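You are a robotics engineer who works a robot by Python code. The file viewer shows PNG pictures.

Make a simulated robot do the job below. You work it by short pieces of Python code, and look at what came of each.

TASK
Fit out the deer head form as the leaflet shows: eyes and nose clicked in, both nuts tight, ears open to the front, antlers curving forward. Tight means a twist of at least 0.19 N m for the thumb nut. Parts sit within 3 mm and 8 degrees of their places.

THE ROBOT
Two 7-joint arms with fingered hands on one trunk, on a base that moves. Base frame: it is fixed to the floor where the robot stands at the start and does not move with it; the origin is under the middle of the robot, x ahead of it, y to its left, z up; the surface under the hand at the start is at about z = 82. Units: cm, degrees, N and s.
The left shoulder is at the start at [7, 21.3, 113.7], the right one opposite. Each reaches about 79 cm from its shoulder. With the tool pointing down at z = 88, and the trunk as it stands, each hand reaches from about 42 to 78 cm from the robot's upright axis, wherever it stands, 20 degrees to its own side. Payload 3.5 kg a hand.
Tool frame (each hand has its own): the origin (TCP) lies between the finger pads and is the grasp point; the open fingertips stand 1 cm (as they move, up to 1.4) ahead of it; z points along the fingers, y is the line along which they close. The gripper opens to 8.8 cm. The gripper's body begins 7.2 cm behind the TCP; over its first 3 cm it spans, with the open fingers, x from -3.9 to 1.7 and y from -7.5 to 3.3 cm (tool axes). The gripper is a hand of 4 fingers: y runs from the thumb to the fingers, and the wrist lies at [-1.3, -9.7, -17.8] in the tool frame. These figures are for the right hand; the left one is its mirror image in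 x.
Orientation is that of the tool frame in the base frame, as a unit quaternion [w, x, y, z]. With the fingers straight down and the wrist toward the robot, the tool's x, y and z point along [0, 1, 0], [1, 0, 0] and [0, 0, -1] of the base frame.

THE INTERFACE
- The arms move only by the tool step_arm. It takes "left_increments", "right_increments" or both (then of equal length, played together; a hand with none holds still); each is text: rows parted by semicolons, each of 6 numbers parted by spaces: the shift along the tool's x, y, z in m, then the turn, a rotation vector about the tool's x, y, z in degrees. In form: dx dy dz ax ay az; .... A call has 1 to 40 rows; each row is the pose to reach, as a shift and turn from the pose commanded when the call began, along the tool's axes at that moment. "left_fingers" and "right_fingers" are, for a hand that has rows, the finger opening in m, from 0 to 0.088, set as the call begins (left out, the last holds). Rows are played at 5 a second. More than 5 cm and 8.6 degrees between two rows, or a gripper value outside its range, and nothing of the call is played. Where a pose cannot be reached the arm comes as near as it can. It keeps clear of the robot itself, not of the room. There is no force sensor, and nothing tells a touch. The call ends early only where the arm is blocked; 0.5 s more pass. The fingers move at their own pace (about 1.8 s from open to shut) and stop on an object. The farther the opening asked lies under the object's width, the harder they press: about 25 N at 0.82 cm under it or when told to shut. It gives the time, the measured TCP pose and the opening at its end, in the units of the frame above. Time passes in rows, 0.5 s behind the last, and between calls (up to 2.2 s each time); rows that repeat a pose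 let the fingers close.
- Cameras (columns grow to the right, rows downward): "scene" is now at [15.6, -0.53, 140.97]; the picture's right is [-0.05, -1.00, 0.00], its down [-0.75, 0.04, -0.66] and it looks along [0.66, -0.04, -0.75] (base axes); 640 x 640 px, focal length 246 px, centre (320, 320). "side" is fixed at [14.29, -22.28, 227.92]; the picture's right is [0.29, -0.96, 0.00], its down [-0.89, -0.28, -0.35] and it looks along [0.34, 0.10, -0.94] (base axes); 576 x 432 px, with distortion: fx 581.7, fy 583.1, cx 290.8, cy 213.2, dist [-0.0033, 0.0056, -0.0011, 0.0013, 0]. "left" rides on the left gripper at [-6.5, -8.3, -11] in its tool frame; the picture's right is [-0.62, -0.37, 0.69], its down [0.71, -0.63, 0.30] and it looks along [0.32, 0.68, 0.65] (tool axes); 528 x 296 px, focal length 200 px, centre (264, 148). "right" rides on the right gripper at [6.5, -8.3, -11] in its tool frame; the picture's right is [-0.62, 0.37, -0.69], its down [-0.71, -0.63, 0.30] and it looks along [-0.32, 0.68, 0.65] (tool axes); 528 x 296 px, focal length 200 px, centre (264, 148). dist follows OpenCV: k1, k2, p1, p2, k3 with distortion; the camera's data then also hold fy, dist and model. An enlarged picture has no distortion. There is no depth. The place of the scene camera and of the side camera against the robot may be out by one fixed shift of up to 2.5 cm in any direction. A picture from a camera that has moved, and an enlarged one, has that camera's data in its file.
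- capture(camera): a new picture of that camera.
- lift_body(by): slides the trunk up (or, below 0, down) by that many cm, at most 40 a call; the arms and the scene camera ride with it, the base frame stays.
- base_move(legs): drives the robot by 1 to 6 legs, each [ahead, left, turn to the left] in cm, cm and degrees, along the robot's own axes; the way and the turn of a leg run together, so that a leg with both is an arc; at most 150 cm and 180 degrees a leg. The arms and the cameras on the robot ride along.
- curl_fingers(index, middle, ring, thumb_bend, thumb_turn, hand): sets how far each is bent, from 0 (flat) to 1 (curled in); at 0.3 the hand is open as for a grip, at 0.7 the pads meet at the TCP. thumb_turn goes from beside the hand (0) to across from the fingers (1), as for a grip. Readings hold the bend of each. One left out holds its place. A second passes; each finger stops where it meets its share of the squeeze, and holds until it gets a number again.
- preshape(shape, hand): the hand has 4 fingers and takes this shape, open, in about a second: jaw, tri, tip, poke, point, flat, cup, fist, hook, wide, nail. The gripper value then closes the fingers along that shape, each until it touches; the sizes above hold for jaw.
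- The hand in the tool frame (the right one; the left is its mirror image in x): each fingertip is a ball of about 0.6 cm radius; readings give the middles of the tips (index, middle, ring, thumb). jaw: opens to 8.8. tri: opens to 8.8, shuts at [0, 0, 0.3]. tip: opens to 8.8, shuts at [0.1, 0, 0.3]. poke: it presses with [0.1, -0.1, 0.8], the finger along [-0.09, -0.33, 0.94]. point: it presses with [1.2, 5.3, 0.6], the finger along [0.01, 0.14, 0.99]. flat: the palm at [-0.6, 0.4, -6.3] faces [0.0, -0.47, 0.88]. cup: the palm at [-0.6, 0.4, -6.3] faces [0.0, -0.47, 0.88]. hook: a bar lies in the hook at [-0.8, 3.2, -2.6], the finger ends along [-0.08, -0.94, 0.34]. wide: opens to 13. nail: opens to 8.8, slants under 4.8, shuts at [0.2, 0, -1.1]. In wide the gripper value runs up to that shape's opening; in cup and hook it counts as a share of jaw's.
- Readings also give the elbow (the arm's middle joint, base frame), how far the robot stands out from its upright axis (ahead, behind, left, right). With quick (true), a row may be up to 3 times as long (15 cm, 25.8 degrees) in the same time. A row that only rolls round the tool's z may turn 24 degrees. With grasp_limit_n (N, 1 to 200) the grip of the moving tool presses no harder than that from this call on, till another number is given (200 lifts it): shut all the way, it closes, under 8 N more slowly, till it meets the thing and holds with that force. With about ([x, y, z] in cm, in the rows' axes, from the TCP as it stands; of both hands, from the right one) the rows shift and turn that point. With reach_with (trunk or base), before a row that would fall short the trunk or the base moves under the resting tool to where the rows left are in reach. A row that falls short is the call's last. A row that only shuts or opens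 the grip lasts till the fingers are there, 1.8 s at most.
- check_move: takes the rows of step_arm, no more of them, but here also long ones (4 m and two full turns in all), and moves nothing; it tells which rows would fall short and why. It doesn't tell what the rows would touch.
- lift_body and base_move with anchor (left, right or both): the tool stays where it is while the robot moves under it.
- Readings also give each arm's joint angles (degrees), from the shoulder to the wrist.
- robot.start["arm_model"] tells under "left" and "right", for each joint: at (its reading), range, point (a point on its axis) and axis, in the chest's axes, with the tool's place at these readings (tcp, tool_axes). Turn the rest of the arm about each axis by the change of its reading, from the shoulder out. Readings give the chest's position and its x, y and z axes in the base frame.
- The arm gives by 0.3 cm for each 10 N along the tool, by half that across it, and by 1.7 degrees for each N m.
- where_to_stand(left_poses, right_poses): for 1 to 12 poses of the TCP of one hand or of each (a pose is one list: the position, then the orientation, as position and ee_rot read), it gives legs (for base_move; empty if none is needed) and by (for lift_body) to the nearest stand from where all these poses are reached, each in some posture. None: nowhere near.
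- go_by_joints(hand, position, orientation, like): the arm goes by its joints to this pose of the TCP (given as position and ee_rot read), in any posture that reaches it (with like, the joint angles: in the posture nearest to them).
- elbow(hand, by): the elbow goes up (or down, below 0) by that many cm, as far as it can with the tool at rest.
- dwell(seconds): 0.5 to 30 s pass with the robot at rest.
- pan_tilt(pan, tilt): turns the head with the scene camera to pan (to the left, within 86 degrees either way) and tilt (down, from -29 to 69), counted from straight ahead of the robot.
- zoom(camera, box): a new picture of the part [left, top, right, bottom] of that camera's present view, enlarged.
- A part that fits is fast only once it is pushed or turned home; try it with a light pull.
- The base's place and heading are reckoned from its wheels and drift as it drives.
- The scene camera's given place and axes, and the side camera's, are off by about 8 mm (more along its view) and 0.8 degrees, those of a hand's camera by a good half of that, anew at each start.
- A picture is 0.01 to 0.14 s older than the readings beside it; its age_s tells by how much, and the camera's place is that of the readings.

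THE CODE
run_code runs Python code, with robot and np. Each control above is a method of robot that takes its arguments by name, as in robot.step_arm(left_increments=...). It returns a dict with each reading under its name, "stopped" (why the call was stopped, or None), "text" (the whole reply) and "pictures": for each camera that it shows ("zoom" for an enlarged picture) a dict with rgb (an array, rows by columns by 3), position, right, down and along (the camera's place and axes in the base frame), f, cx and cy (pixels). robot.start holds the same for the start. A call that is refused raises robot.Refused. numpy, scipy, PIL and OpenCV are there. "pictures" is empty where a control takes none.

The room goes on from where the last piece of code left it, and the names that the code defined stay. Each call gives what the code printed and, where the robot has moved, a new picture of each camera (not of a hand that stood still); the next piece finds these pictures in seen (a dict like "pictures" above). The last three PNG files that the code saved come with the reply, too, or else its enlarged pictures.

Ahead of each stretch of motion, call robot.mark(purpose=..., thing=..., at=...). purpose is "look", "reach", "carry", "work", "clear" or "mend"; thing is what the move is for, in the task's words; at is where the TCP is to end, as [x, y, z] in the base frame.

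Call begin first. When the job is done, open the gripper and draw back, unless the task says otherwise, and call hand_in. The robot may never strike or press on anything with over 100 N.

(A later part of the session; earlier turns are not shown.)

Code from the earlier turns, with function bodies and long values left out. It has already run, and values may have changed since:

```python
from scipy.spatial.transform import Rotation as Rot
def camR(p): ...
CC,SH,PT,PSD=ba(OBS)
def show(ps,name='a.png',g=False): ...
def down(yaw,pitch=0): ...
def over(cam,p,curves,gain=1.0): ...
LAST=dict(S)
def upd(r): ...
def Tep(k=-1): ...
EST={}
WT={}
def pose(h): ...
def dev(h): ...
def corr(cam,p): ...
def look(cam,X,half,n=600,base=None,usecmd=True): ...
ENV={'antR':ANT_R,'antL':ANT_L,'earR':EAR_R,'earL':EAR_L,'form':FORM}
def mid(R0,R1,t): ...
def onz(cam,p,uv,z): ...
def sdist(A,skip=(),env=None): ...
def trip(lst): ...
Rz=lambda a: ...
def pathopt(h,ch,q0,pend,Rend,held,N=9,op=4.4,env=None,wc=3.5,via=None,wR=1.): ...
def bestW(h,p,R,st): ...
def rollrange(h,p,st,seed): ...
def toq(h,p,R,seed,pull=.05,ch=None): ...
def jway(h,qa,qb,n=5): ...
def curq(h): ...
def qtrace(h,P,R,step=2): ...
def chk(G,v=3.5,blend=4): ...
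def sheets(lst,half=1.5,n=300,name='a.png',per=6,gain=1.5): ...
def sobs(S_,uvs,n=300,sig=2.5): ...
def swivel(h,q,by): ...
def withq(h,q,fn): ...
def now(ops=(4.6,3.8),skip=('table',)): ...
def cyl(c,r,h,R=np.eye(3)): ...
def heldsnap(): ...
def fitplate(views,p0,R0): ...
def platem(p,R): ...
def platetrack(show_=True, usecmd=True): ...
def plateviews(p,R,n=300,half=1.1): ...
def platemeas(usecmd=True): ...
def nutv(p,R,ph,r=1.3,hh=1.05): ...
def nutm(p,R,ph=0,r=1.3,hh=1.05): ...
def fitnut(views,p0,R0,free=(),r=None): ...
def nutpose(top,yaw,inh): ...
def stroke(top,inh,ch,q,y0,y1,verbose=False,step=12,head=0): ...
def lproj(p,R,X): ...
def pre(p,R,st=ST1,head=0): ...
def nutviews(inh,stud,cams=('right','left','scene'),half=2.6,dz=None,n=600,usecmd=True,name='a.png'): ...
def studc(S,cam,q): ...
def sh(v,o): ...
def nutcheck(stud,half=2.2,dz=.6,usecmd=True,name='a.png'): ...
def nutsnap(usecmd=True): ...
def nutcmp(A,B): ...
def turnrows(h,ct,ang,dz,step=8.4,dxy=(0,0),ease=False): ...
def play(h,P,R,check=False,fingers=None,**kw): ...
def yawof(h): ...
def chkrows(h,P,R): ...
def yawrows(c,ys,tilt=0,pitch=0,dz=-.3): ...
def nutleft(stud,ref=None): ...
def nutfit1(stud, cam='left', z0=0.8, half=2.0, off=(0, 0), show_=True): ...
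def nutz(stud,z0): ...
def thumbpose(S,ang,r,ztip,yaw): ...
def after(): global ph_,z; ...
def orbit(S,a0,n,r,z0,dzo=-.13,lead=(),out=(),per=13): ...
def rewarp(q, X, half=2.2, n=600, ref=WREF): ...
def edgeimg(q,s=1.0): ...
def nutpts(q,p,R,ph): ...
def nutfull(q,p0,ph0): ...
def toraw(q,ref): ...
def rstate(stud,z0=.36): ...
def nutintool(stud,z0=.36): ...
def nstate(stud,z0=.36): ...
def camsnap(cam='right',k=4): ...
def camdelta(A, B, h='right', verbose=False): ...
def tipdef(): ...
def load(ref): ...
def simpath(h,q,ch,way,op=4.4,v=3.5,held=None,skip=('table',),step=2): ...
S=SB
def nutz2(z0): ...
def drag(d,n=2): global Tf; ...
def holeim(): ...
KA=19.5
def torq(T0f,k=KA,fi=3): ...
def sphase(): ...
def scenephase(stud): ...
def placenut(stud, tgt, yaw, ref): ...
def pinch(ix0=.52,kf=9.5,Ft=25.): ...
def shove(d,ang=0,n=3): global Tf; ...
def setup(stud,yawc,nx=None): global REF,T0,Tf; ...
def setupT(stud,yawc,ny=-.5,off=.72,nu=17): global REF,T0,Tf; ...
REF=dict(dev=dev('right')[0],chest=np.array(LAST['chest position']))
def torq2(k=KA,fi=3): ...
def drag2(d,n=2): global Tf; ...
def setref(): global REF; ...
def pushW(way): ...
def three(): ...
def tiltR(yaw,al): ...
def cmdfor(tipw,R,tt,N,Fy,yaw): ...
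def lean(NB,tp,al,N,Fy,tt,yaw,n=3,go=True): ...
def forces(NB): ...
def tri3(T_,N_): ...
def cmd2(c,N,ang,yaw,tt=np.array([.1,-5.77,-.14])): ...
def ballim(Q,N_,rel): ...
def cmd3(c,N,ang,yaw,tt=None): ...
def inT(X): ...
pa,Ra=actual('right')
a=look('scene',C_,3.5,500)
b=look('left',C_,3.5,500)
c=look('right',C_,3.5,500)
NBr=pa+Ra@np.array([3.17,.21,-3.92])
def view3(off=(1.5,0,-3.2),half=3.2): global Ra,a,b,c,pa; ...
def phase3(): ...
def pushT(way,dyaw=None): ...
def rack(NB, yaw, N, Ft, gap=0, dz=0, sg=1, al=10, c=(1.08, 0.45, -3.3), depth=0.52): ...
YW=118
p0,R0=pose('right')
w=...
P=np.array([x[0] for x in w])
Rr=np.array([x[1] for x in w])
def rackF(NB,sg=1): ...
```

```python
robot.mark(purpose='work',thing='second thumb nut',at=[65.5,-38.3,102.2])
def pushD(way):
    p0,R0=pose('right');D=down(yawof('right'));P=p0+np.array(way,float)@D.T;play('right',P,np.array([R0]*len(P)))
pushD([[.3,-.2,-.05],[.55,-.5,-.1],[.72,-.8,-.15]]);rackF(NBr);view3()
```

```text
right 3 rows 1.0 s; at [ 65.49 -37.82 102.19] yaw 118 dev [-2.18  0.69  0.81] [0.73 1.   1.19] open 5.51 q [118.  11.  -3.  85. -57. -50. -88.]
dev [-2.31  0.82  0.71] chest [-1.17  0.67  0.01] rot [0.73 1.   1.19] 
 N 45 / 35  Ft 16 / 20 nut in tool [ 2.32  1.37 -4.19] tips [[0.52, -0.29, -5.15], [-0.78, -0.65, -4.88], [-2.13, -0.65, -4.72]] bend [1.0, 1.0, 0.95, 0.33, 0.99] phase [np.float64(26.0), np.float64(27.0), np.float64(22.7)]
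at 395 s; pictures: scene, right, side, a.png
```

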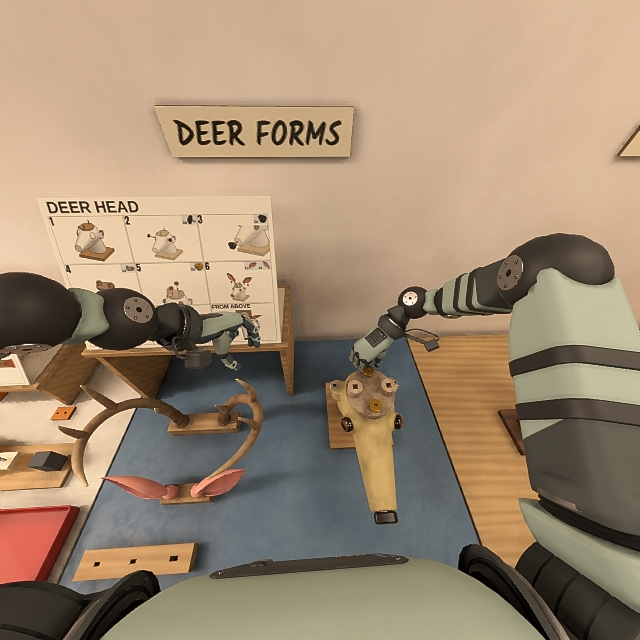

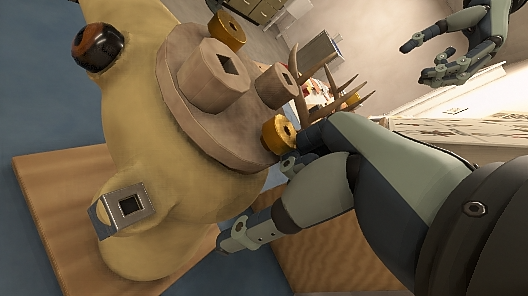

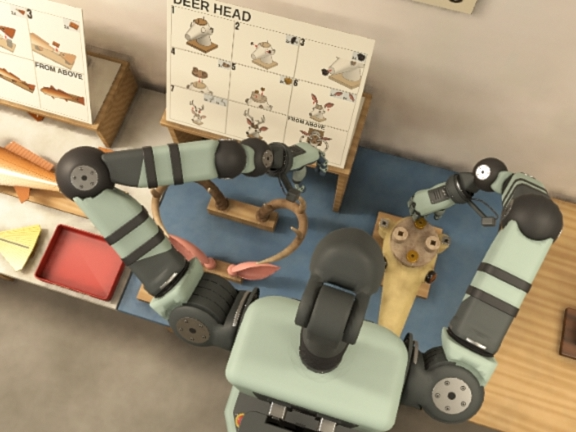

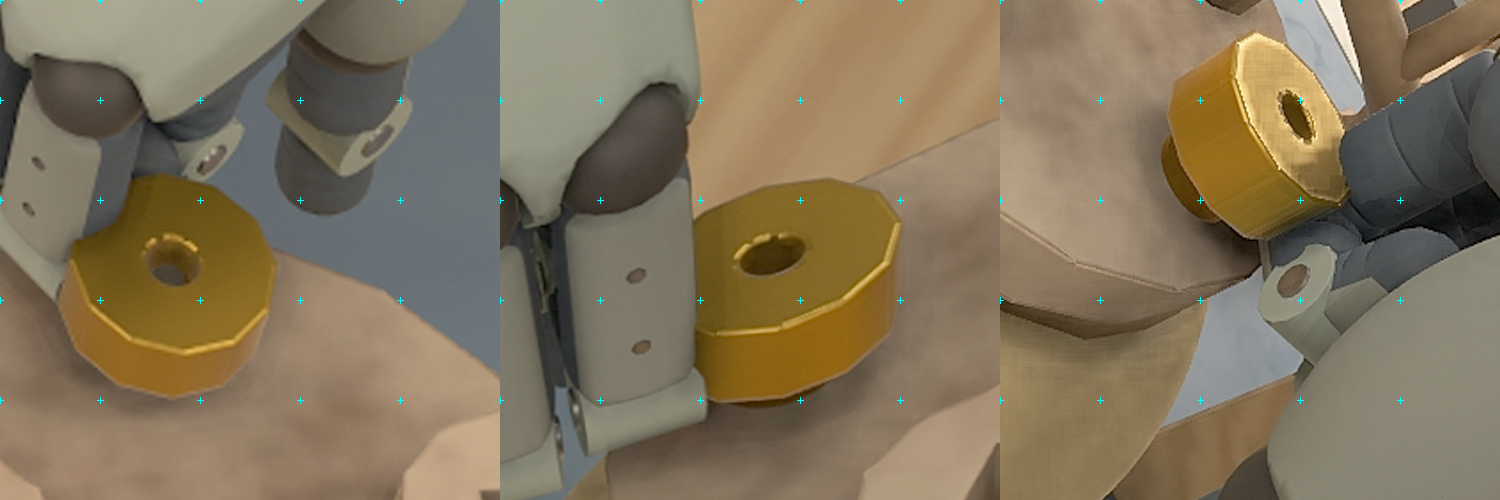

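```python
def polar(uv,uvc):
    X=onz('scene',a,uv,105.8)-onz('scene',a,uvc,105.8);return X,np.degrees(np.arctan2(X[1],X[0]))
for uv in[(130,176),(118,222),(76,240),(100,205)]: print(uv,polar(uv,(172,260)))
pushD([[-.05,-.25,-.02],[-.12,-.5,-.04]]);rackF(NBr);view3()
```

```text
(130, 176) (array([1.23, 0.31, 0.  ]), np.float64(14.185661504915123))
(118, 222) (array([0.57, 0.58, 0.  ]), np.float64(45.487735065369726))
(76, 240) (array([0.34, 1.16, 0.  ]), np.float64(73.6602110176371))
(100, 205) (array([0.83, 0.77, 0.  ]), np.float64(42.8353553843289))
right 2 rows 0.9 s; at [ 65.83 -38.2  102.23] yaw 118 dev [-2.11  0.62  0.73] [0.93 1.15 1.31] open 5.49 q [118.  11.  -3.  84. -57. -50. -87.]
dev [-2.24  0.74  0.64] chest [-1.19  0.7   0.01] rot [0.93 1.15 1.31] 
 N 44 / 36  Ft 14 / 21 nut in tool [ 2.37  1.92 -3.98] tips [[0.67, -0.14, -5.0], [-0.78, -0.65, -4.88], [-2.13, -0.65, -4.72]] bend [1.0, 1.0, 0.95, 0.33, 0.99] phase [np.float64(22.7), np.float64(23.2), np.float64(19.1)]
at 396 s; pictures: scene, right, side, a.png
```

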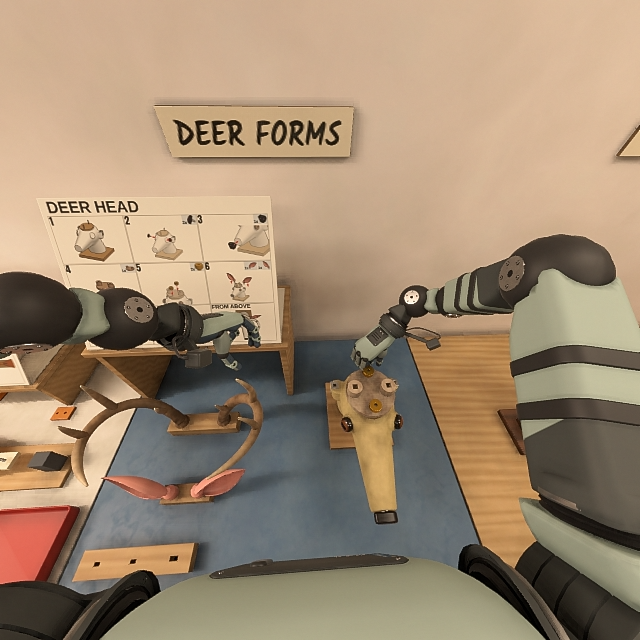

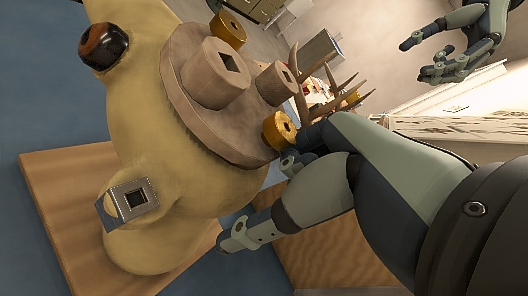

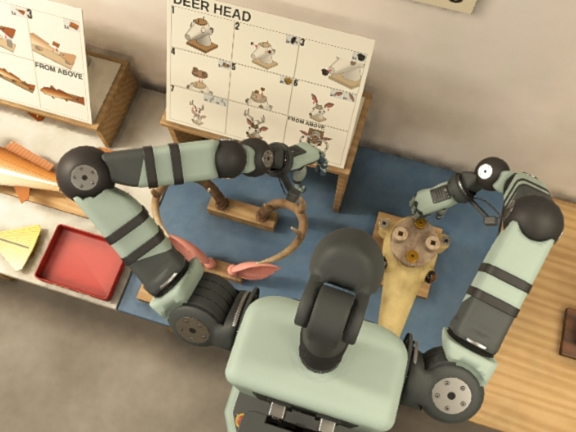

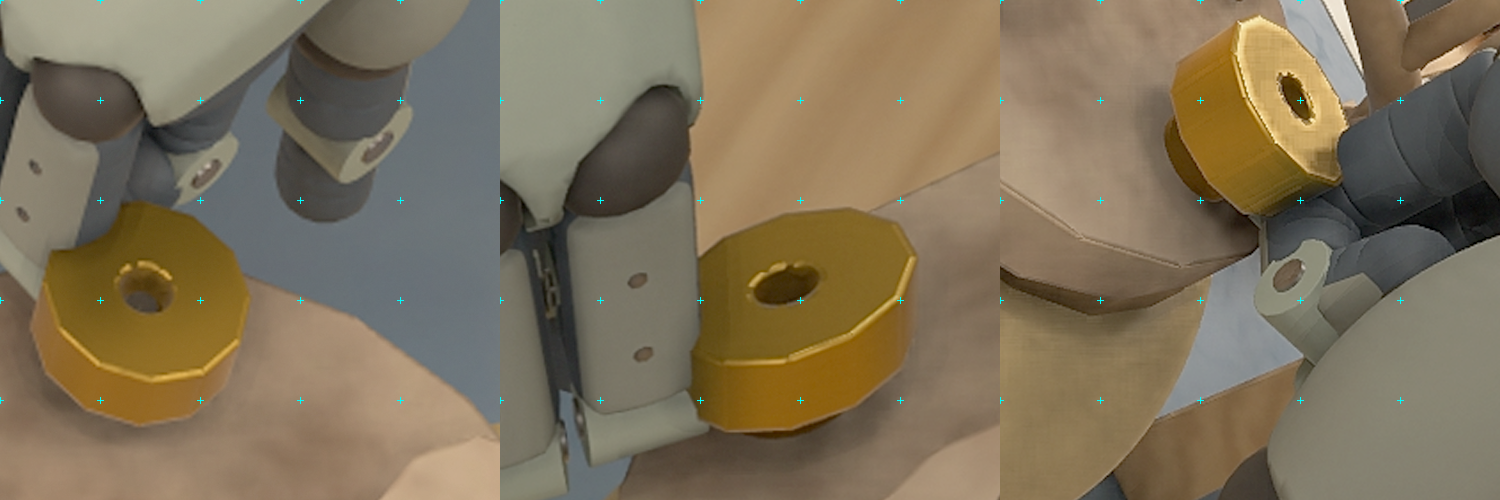

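```python
for uv in[(124,201),(52,249)]: print(uv,polar(uv,(145,286)))
pushD([[.1,-.2,-.0],[.2,-.4,-.0]]);rackF(NBr);view3((2,1.2,-3.5))
```

```text
(124, 201) (array([1.23, 0.04, 0.  ]), np.float64(1.853845446166167))
(52, 249) (array([0.58, 1.08, 0.  ]), np.float64(61.65749667592236))
right 2 rows 0.8 s; at [ 65.84 -38.65 102.23] yaw 118 dev [ 0.29 -0.82  0.3 ] [-0.44  0.07  0.24] open 5.62 q [117.  13.  -4.  84. -58. -52. -89.]
dev [ 0.15 -0.75  0.47] chest [ 0.73 -0.28  0.21] rot [-0.44  0.07  0.24] 
 N -3 / -22  Ft -15 / -8 nut in tool [-0.22  3.75 -3.49] tips [[0.42, -0.36, -5.45], [-0.8, -0.66, -4.96], [-2.13, -0.65, -4.72]] bend [1.0, 1.0, 0.95, 0.33, 0.99] phase [np.float64(18.0), np.float64(18.0), np.float64(10.7)]
at 397 s; pictures: scene, right, left, side, a.png
```

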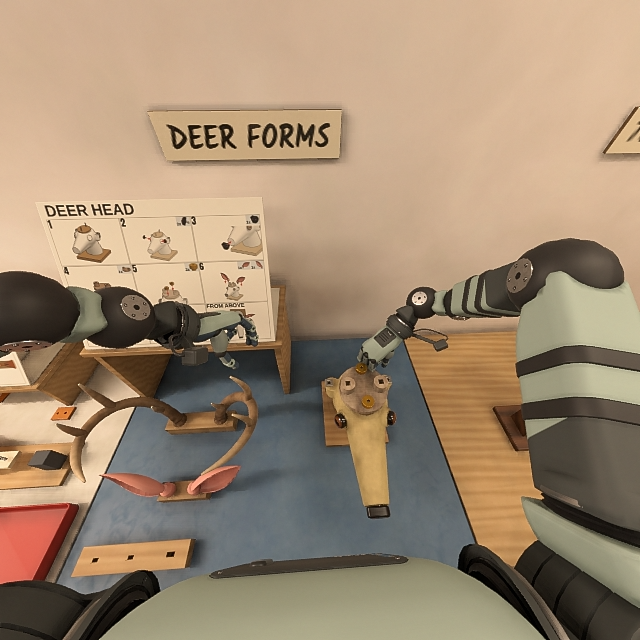

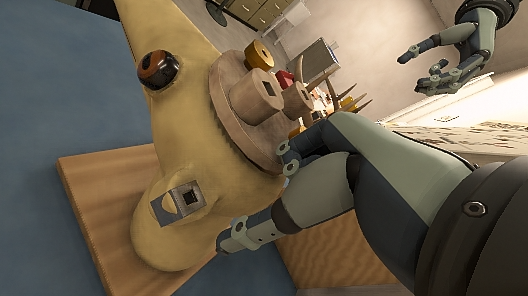

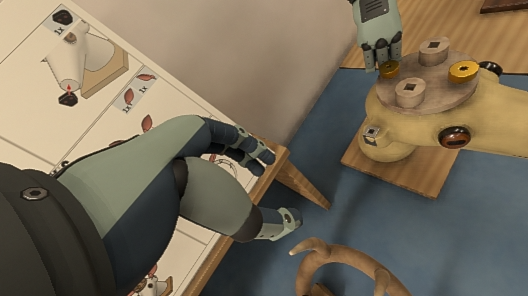

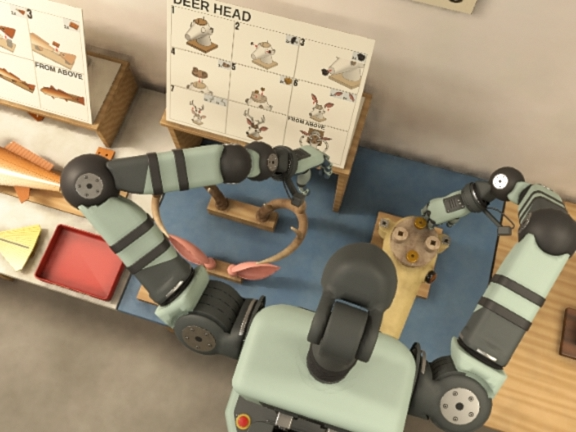

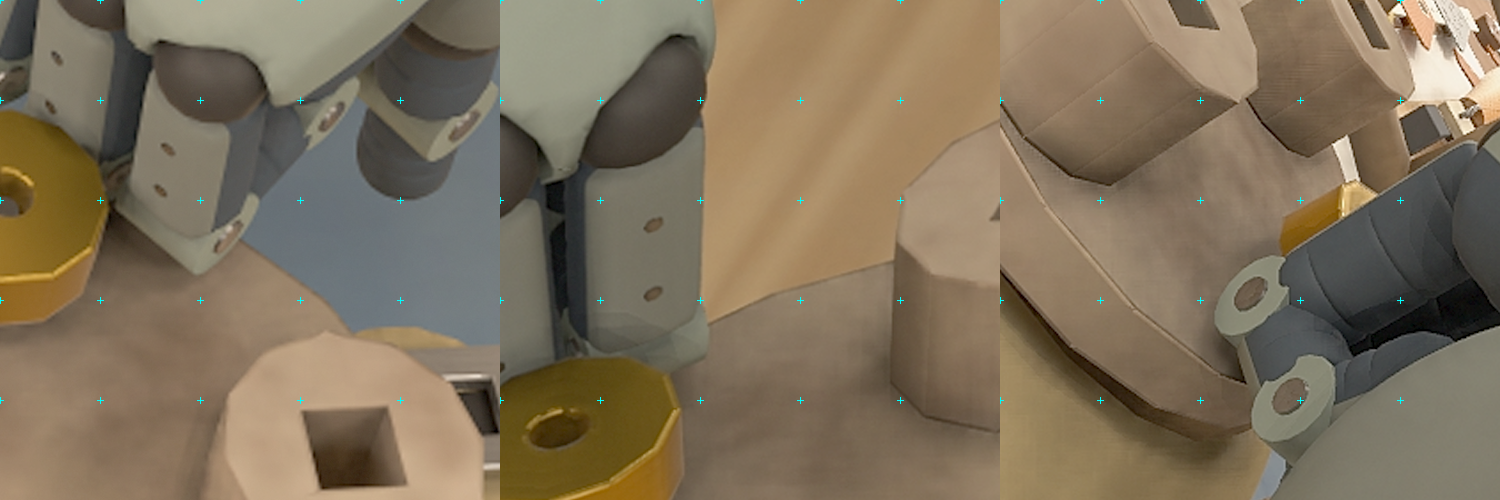

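```python
print(ENV['form'].shape);print({k:v for k,v in PT.items() if 'eye' in k.lower() or 'sock' in k.lower() or 'ear' in k.lower()})
print(ENV['form'][:40])
SB=S.copy();STUD='studF_top';S=PT[STUD];print(phase3())
NF=NBr+(S-SB);print(NF)
im=over('scene',look('scene',S+[-3,-3,-3],9,600),[],1.5);im2=over('left',look('left',S+[-3,0,-3],9,600),[],1.5);show([im,im2])
```

```text
(47, 4)
{'earL': array([ 64.7 , -29.25,  99.46]), 'earLtip': array([48.79, 20.9 , 93.98]), 'earR': array([ 64.74, -43.88,  99.45]), 'earRtip': array([48.84, -8.98, 93.98]), 'eyeL': array([ 55.24, -31.29,  99.69]), 'eyeR': array([ 55.26, -41.88,  99.68])}
[[ 42.   -36.62  95.6    2.5 ]
 [ 43.   -36.62  95.66   2.67]
 [ 44.   -36.62  95.71   2.83]
 [ 45.   -36.62  95.77   3.  ]
 [ 46.   -36.62  95.82   3.17]
 [ 47.   -36.62  95.88   3.33]
 [ 48.   -36.62  95.93   3.5 ]
 [ 49.   -36.62  95.99   3.67]
 [ 50.   -36.62  96.04   3.83]
 [ 51.   -36.62  96.1    4.  ]
 [ 52.   -36.62  96.16   4.27]
 [ 53.   -36.62  96.21   4.54]
 [ 54.   -36.62  96.27   4.81]
 [ 55.   -36.62  96.33   5.09]
 [ 56.   -36.62  96.39   5.36]
 [ 57.   -36.62  96.44   5.63]
 [ 58.   -36.62  96.5    5.9 ]
 [ 59.12 -36.62  96.5    5.95]
 [ 60.25 -36.62  96.5    6.  ]
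 [ 61.38 -36.62  96.5    6.05]
 [ 62.5  -36.62  96.5    6.1 ]
 [ 64.   -36.62  92.     5.  ]
 [ 64.5  -36.62  90.25   5.25]
 [ 65.   -36.62  88.5    5.5 ]
 [ 65.5  -36.62  86.75   5.75]
 [ 66.   -36.62  85.     6.  ]
 [ 65.   -29.32  98.     1.6 ]
 [ 65.   -29.32  97.25   1.63]
 [ 65.   -29.32  96.5    1.65]
 [ 65.   -29.32  95.75   1.67]
 [ 65.   -29.32  95.     1.7 ]
 [ 65.   -43.92  98.     1.6 ]
 [ 65.   -43.92  97.25   1.63]
 [ 65.   -43.92  96.5    1.65]
 [ 65.   -43.92  95.75   1.67]
 [ 65.   -43.92  95.     1.7 ]
 [ 56.8  -36.62 102.     0.35]
 [ 56.8  -36.62 102.75   0.35]
 [ 56.8  -36.62 103.5    0.35]
 [ 56.8  -36.62 104.25   0.35]]
[np.float64(23.8), np.float64(23.1), np.float64(15.6)]
[ 56.81 -36.57 105.84]
at 397 s; pictures: a.png
```

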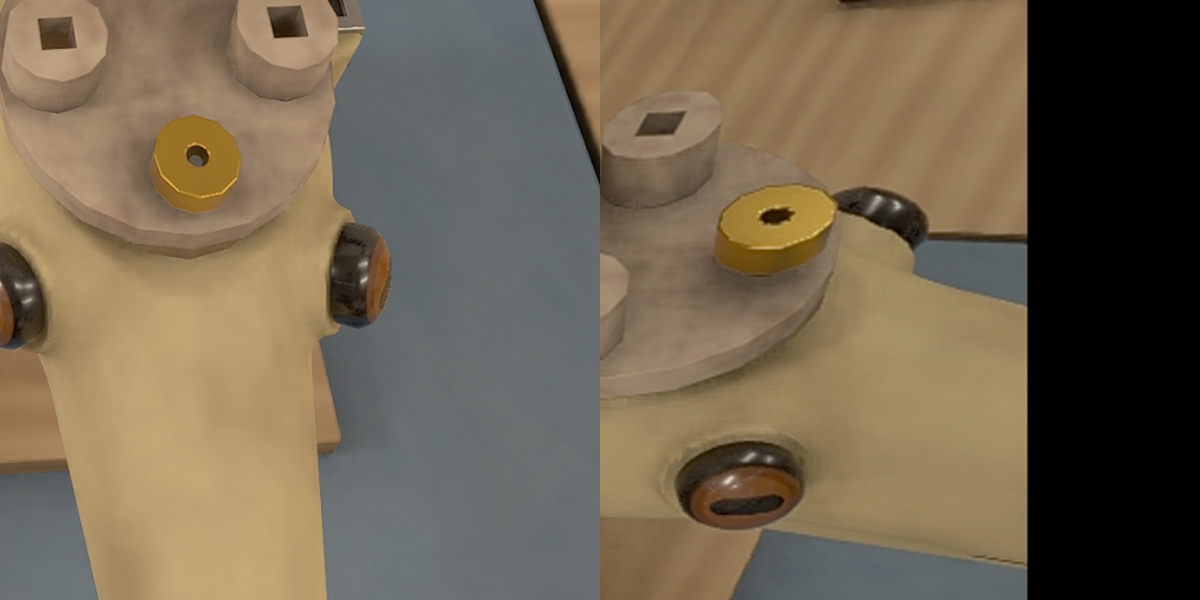

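```python
robot.mark(purpose='reach',thing='first thumb nut',at=[53.5,-39.5,103.5])
p0,R0=pose('right');Rg=tiltR(126,15)
P=np.array([p0+[.4,-.4,1.6],p0+[0,-1.0,4.0],p0+[-2,-1.5,5.6],p0+[-5,-1.6,6.0]]);Rr=np.array([mid(R0,Rg,k) for k in(.1,.4,.7,1)])
print(chkrows('right',P,Rr));play('right',P,Rr);d1=dev('right')
upd(robot.curl_fingers(thumb_turn=.3,hand='right'));d2=dev('right');print(d1,d2,LAST['right_bend'],LAST['right_fingertips'],LAST['chest position'])
S=SB;print('back',phase3());S=PT[STUD]
```

```text
every row is in reach
right 4 rows 1.5 s; at [ 60.84 -40.25 108.23] yaw 126 dev [-0.37 -0.46  0.69] [-0.52  0.16 -0.3 ] open 5.61 q [127.  15.  -8.  93. -65. -61. -91.]
(array([-0.37, -0.46,  0.69]), array([-0.52,  0.16, -0.3 ])) (array([-0.25, -0.47,  0.68]), array([-0.37,  0.06, -0.06])) [1.0, 1.0, 0.95, 0.34, 0.65] [[0.42, -0.36, -5.45], [-0.76, -0.6, -4.87], [-2.13, -0.65, -4.72], [4.31, -4.91, -0.72]] [21.4, -23.88, 126.99]
back [np.float64(18.0), np.float64(17.7), np.float64(16.7)]
at 400 s; pictures: scene, right, left, side, 1833_zoom.png, 1835_zoom.png, 1837_zoom.png
```

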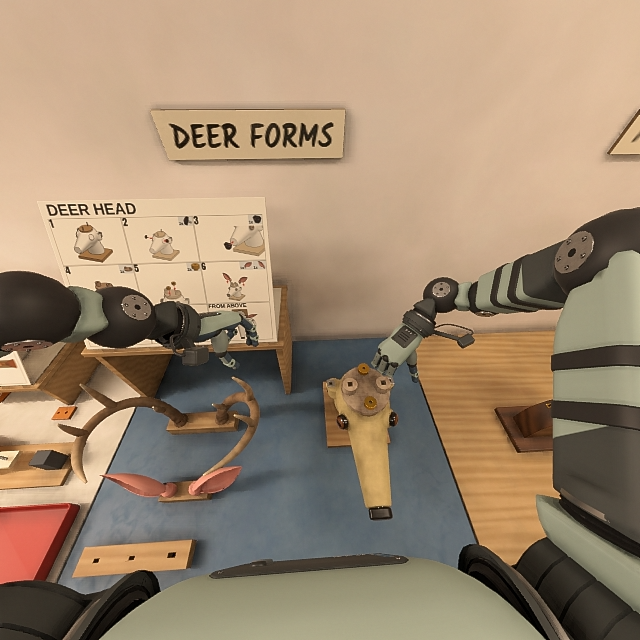

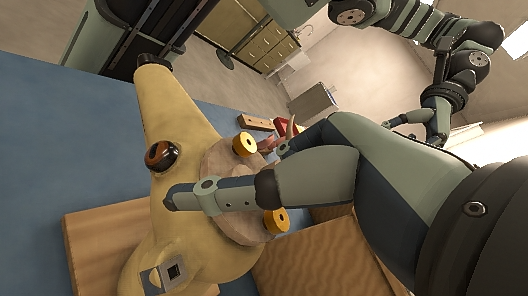

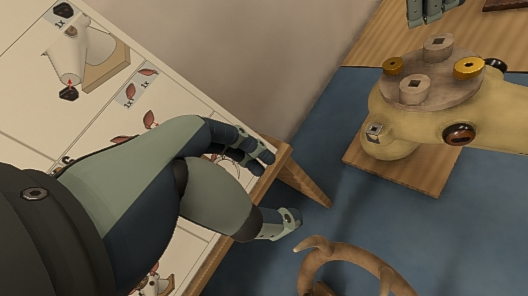

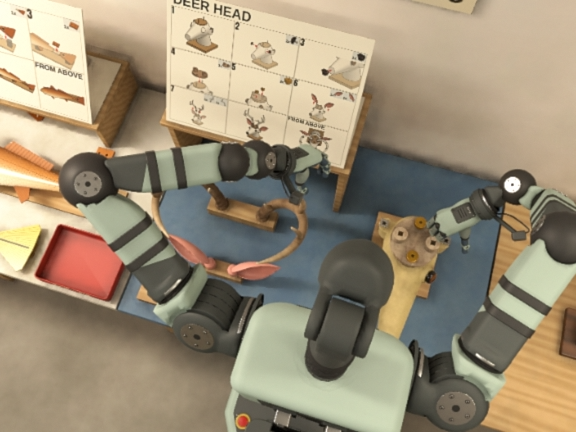

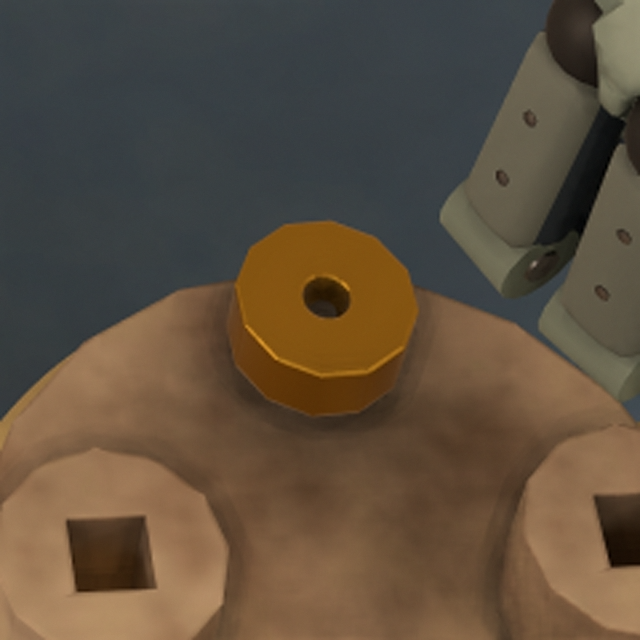

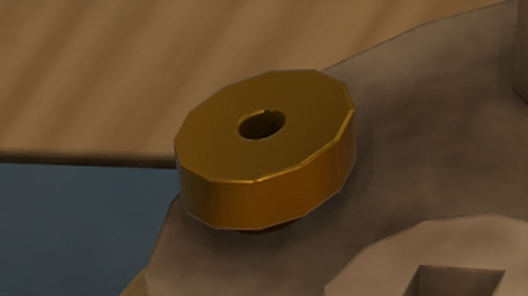

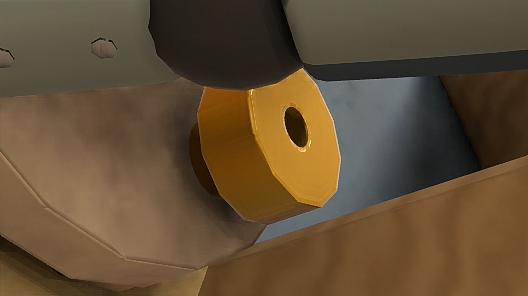

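```python
p,R=pose('right');dv=(d1[0]+d2[0])/2;rv=(d1[1]+d2[1])/2
Rt,t=Tep();EST['right']=(Rt.T@(p+R@dv-t),Rt.T@R@Rot.from_rotvec(np.radians(rv)).as_matrix());WT['right']=2
YW=128;CR=(-2.9,1.0,-3.1);p0,R0=pose('right')
pg,Rg=rack(NF,YW,0,0,.8,.1,sg=-1,al=15,c=CR,depth=.55);print(p0,pg)
P=np.array([p0*.7+pg*.3+[0,0,1.5],p0*.35+pg*.65+[0,0,2.6],p0*.08+pg*.92+[-.3,0,2.2],pg+[-.2,-.1,1.1],pg+[0,0,.3],pg]);Rr=np.array([mid(R0,Rg,k) for k in(.3,.6,1,1,1,1)])
print(P,chkrows('right',P,Rr))
for pp,rr in zip(P,Rr):
    A=np.array([np.r_[pp+rr@np.array(x[:3]),x[3]] for x in [(4.3,-4.9,-.7,.8),(3.2,-4.2,-3,.9),(-2.4,1.6,-2.95,.8),(-2.2,-.5,-3.5,.8),(.7,1.2,-3.1,.8)]])
    E=dict(form=ENV['form'],plate=ENV['plate'],eye=np.array([[55.26,-42.4,99.7,1.7]]),boss=np.array([[60.75,-40.1,105,2.0]]));print(np.round(sdist(A,env=E),1))
```

```text
[ 61.26 -40.29 107.44] [ 53.   -39.76 102.14]
[[ 58.78 -40.13 107.35]
 [ 55.89 -39.95 106.59]
 [ 53.36 -39.8  104.76]
 [ 52.8  -39.86 103.24]
 [ 53.   -39.76 102.44]
 [ 53.   -39.76 102.14]] every row is in reach
[4.4 4.4 3.2 2.8 3.5]
[5.  5.1 2.9 2.6 4. ]
[3.9 5.1 1.6 2.1 3.9]
[3.2 4.  0.9 1.4 3.7]
[2.7 3.2 0.4 0.9 3.3]
[2.5 3.  0.3 0.9 3.3]
at 400 s; pictures: scene, side
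```

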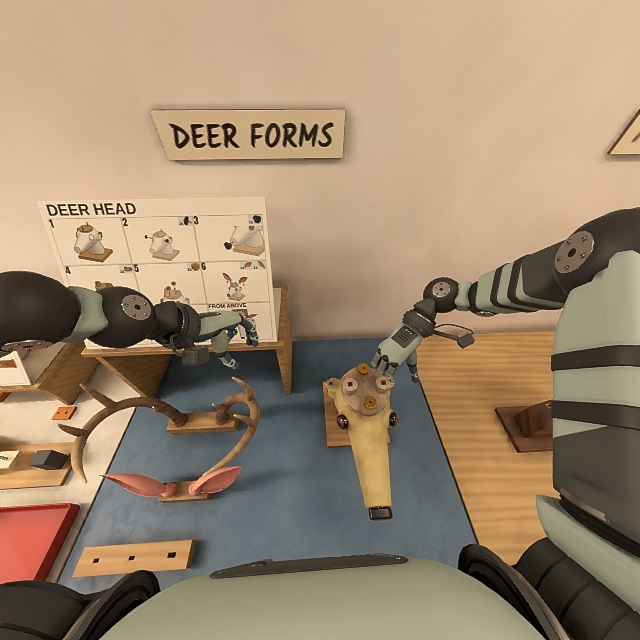

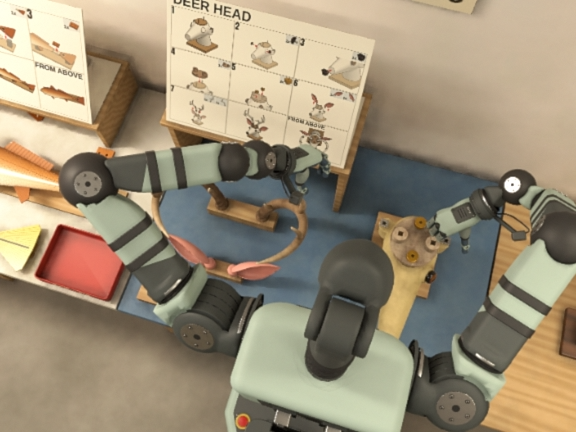

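```python
play('right',P,Rr);print(LAST['right_bend'],LAST['right_fingertips'],phase3());view3((-3.2,.8,-3.2),3.2)
```

```text
right 6 rows 1.6 s; at [ 53.   -39.76 102.14] yaw 128 dev [-0.06  0.07 -0.06] [0.25 0.11 0.01] open 6.88 q [ 126.    4.  -20.  114.  -61.  -46. -115.]
[1.0, 1.0, 0.95, 0.33, 0.3] [[0.42, -0.36, -5.45], [-0.76, -0.6, -4.87], [-2.13, -0.65, -4.72], [7.68, -3.77, -3.37]] [np.float64(23.5), np.float64(23.3), np.float64(22.9)]
at 402 s; pictures: scene, right, side, a.png
```

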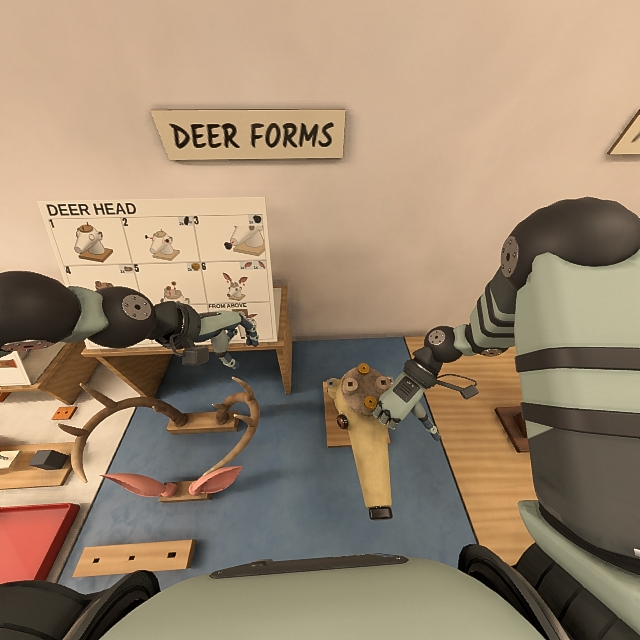

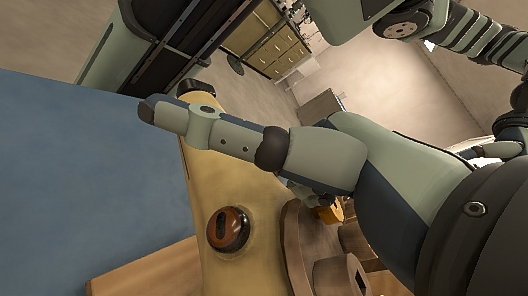

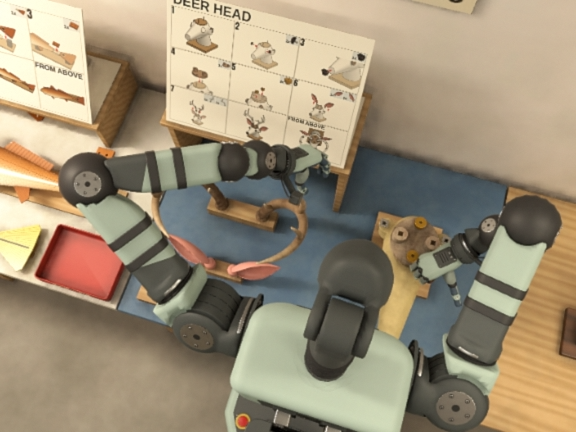

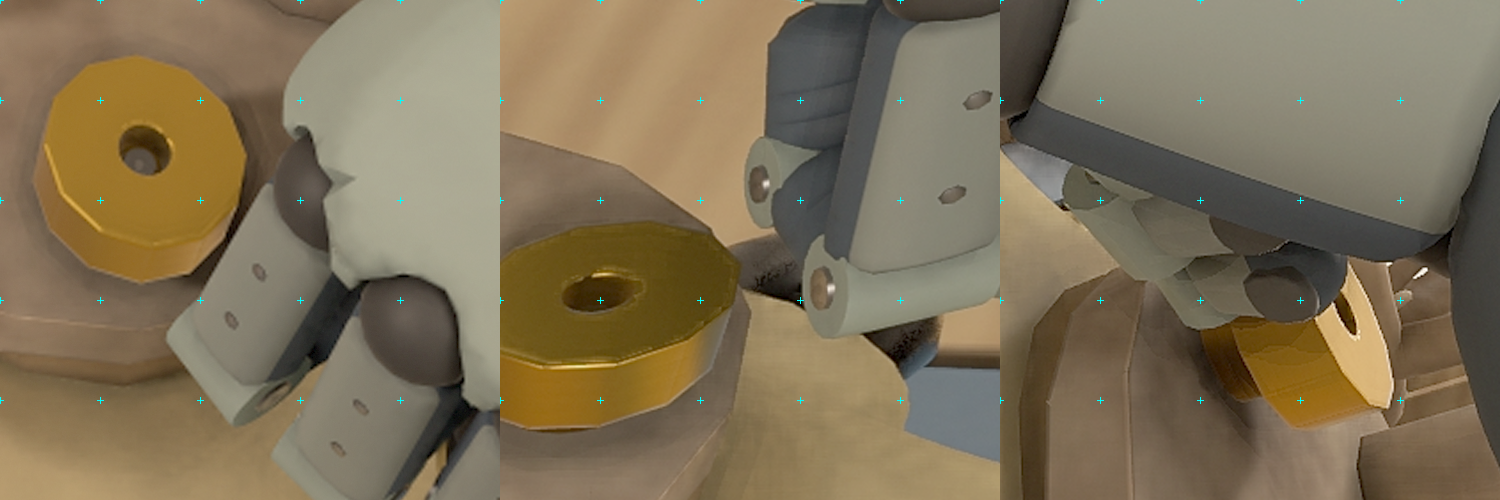

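```python
Xn=trip([('scene',a,(145,150)),('left',b,(103,292))]);print('nut',inT(Xn),inT(NF),Xn)
def onTx(cam,p,uv,x):
    q=corr(cam,p);d=camR(q)@np.array([(uv[0]-q['cx'])/q['f'],(uv[1]-q['cy'])/q['f'],1]);o=inT(q['position']);d=Ra.T@d;return o+d*(x-o[0])/d[0],d
D=down(128)
for nm,uv,us in [('pip outer',(322,290),(200,338)),('screw low',(451,195),(231,320)),('screw up',(477,100),(259,272))]:
    X=trip([('scene',a,us),('left',b,uv)]);print(nm,inT(X),'level rel nut',D.T@(X-Xn))
for x in(-2.9,-3.0,-3.1):
    t_,d_=onTx('left',b,(260,185),x);print('dip',t_,D.T@(pa+Ra@t_-Xn))
```

```text
nut [-4.85  1.17 -3.6 ] [-4.96  1.09 -3.55] [ 56.68 -36.59 105.91]
pip outer [-2.95  1.98 -2.92] level rel nut [1.89 0.95 0.45]
screw low [-2.52  2.77 -4.35] level rel nut [ 2.33  1.35 -1.14]
screw up [-2.51  2.86 -5.5 ] level rel nut [ 2.34  1.14 -2.28]
dip [-2.9   0.26 -3.73] [ 1.95 -0.92  0.1 ]
dip [-3.    0.45 -3.85] [ 1.85 -0.77 -0.06]
dip [-3.1   0.64 -3.97] [ 1.75 -0.62 -0.23]
at 402 s; pictures: none, as the robot has not moved
```

```python
robot.mark(purpose='work',thing='first thumb nut',at=[54.5,-37.0,102.0])
setref();R=tiltR(128,15);CR2=np.array(CR)+R.T@D@np.array([.07,.4,-.2])
rk=lambda yaw,N,Ft,gap=0:rack(NF,yaw,N,Ft,gap,0,sg=-1,al=15,c=CR2,depth=.55)
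w=[rk(128,0,0,.35),rk(128,0,0),rk(128,10,2),rk(128,20,5),rk(128,29,9),rk(128,36,12)]
P=np.array([x[0] for x in w]);Rr=np.array([x[1] for x in w]);print(P,chkrows('right',P,Rr))
play('right',P,Rr);rackF(NF,-1);view3((-3.8,.8,-3.2),3.2)
```

```text
[[ 53.65 -39.76 101.84]
 [ 53.93 -39.54 101.84]
 [ 54.28 -39.11 101.82]
 [ 54.58 -38.62 101.81]
 [ 54.81 -38.12 101.8 ]
 [ 54.99 -37.74 101.8 ]] every row is in reach
right 6 rows 1.7 s; at [ 54.99 -37.74 101.8 ] yaw 128 dev [ 1.57 -0.26 -0.13] [-0.22 -0.95 -0.54] open 6.87 q [ 124.    4.  -16.  111.  -61.  -46. -111.]
dev [ 1.64 -0.34  0.02] chest [ 1.08 -0.11 -0.06] rot [-0.22 -0.95 -0.54] 
 N 32 / 32  Ft 7 / 3 nut in tool [-3.79  1.18 -3.89] tips [[0.42, -0.36, -5.45], [-0.76, -0.6, -4.87], [-2.13, -0.67, -4.82]] bend [1.0, 1.0, 0.96, 0.34, 0.3] phase [np.float64(16.6), np.float64(15.8), np.float64(1.0)]
at 403 s; pictures: scene, right, left, side, a.png
```

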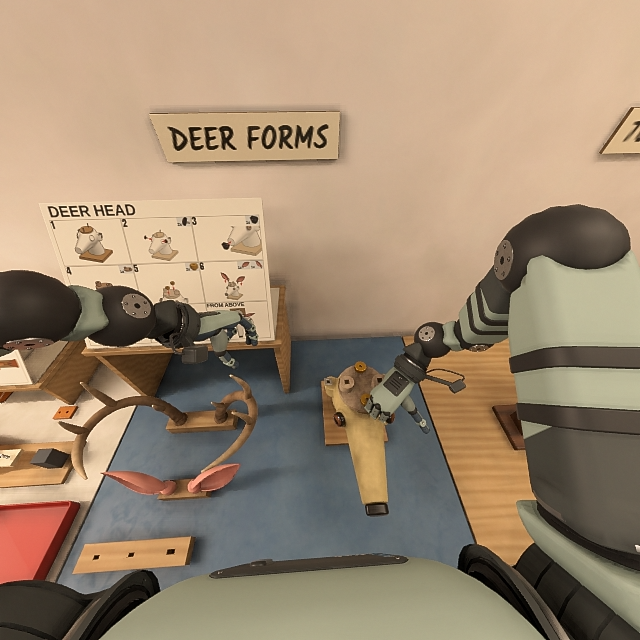

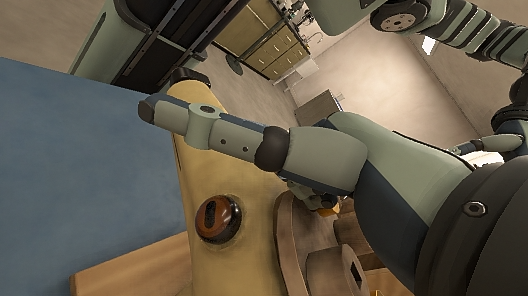

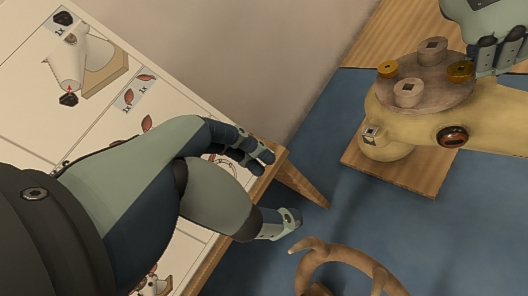

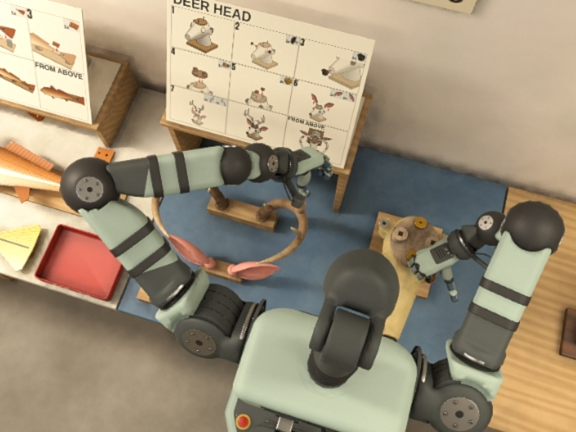

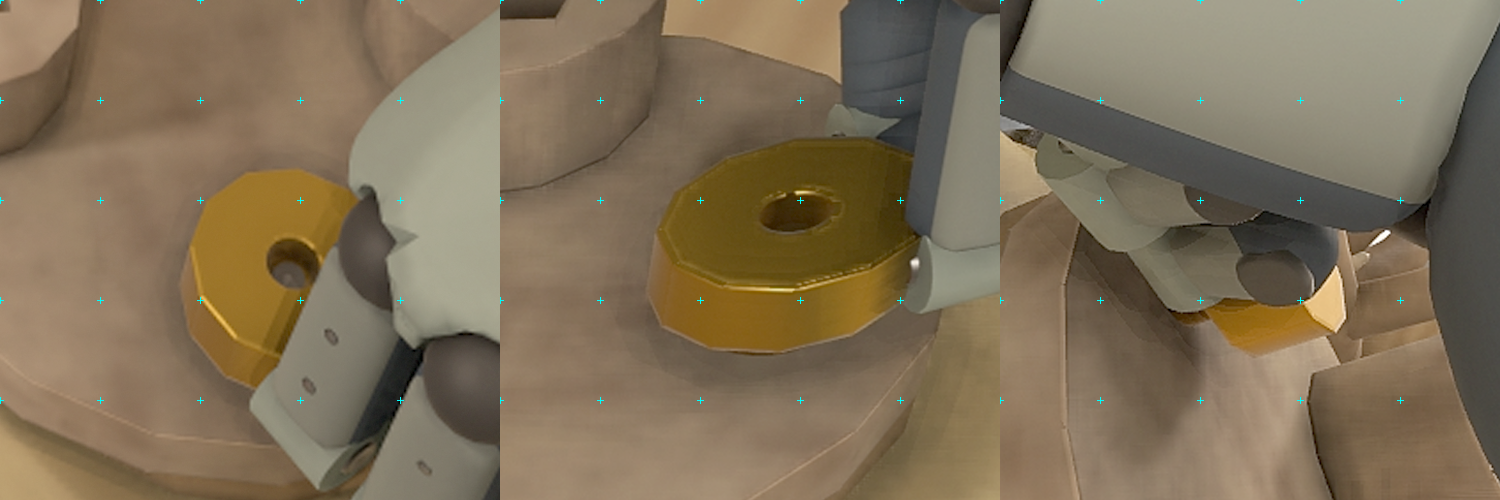

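```python
w=[rk(124,39,15),rk(120,41,18),rk(116,42,21),rk(112,43,23)]
P=np.array([x[0] for x in w]);Rr=np.array([x[1] for x in w]);print(P,chkrows('right',P,Rr))
play('right',P,Rr);rackF(NF,-1);view3((-4.8,.3,-3.2),3.2)
```

```text
[[ 54.94 -37.36 101.79]
 [ 54.88 -37.01 101.78]
 [ 54.82 -36.68 101.78]
 [ 54.82 -36.4  101.77]] every row is in reach
right 4 rows 1.1 s; at [ 54.82 -36.4  101.77] yaw 112 dev [ 1.94 -0.32 -0.1 ] [-0.38 -1.59 -0.31] open 6.88 q [ 127.    7.  -17.  120.  -59.  -32. -109.]
dev [ 1.98 -0.4   0.06] chest [ 1.25 -0.16 -0.07] rot [-0.38 -1.59 -0.31] 
 N 39 / 38  Ft 8 / 5 nut in tool [-3.76  0.58 -4.11] tips [[0.42, -0.36, -5.45], [-0.76, -0.6, -4.87], [-2.1, -0.83, -5.02]] bend [1.0, 1.0, 0.98, 0.34, 0.3] phase [np.float64(28.7), np.float64(0.6), np.float64(1.4)]
at 404 s; pictures: scene, right, side, a.png
```

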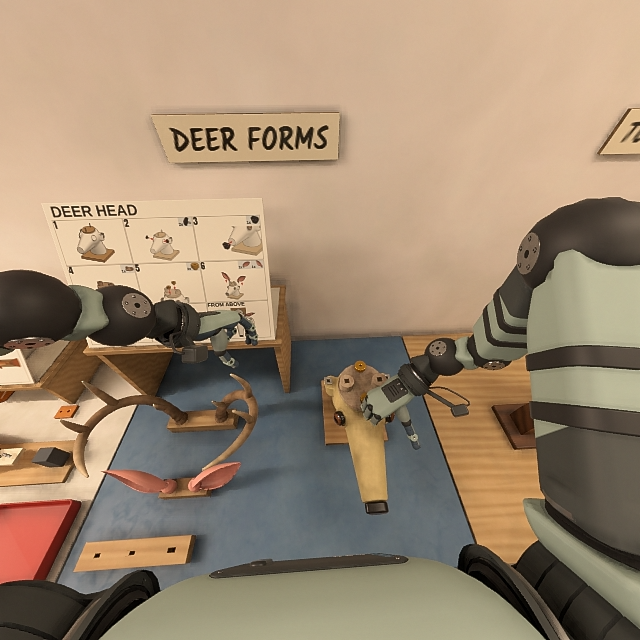

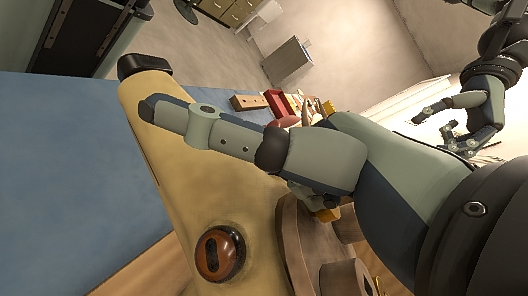

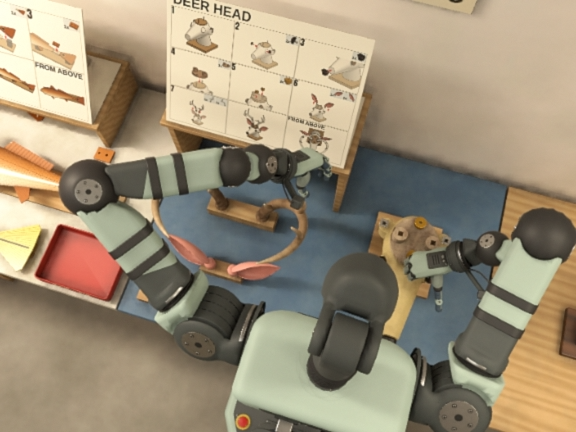

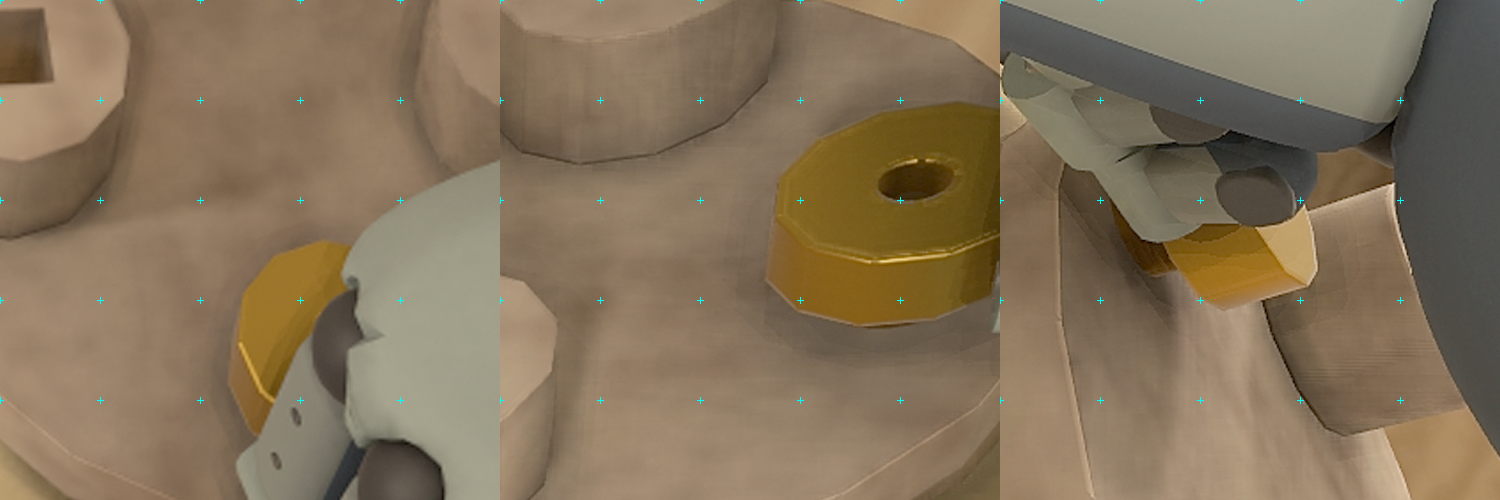

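```python
w=[rk(108,45,23),rk(104,46.5,23.5),rk(100,47.5,24),rk(97,48,24)]
P=np.array([x[0] for x in w]);Rr=np.array([x[1] for x in w]);print(P,chkrows('right',P,Rr))
play('right',P,Rr);rackF(NF,-1);view3((-5.3,.3,-3.6),3.2)
```

```text
[[ 54.94 -36.23 101.77]
 [ 55.04 -36.05 101.76]
 [ 55.13 -35.88 101.75]
 [ 55.2  -35.79 101.75]] every row is in reach
right 4 rows 1.2 s; at [ 55.2  -35.79 101.75] yaw 97 dev [ 2.23 -0.36 -0.14] [-0.57 -1.4  -0.45] open 6.88 q [ 128.   10.  -18.  128.  -58.  -20. -107.]
dev [ 2.26 -0.46  0.03] chest [ 1.4  -0.25 -0.03] rot [-0.57 -1.4  -0.45] 
 N 44 / 42  Ft 9 / 8 nut in tool [-3.77  0.57 -4.12] tips [[0.42, -0.36, -5.45], [-0.76, -0.6, -4.87], [-1.98, -0.74, -4.99]] bend [1.0, 1.0, 0.98, 0.34, 0.3] phase [np.float64(28.1), np.float64(28.3), np.float64(16.5)]
at 405 s; pictures: scene, right, side, a.png
```

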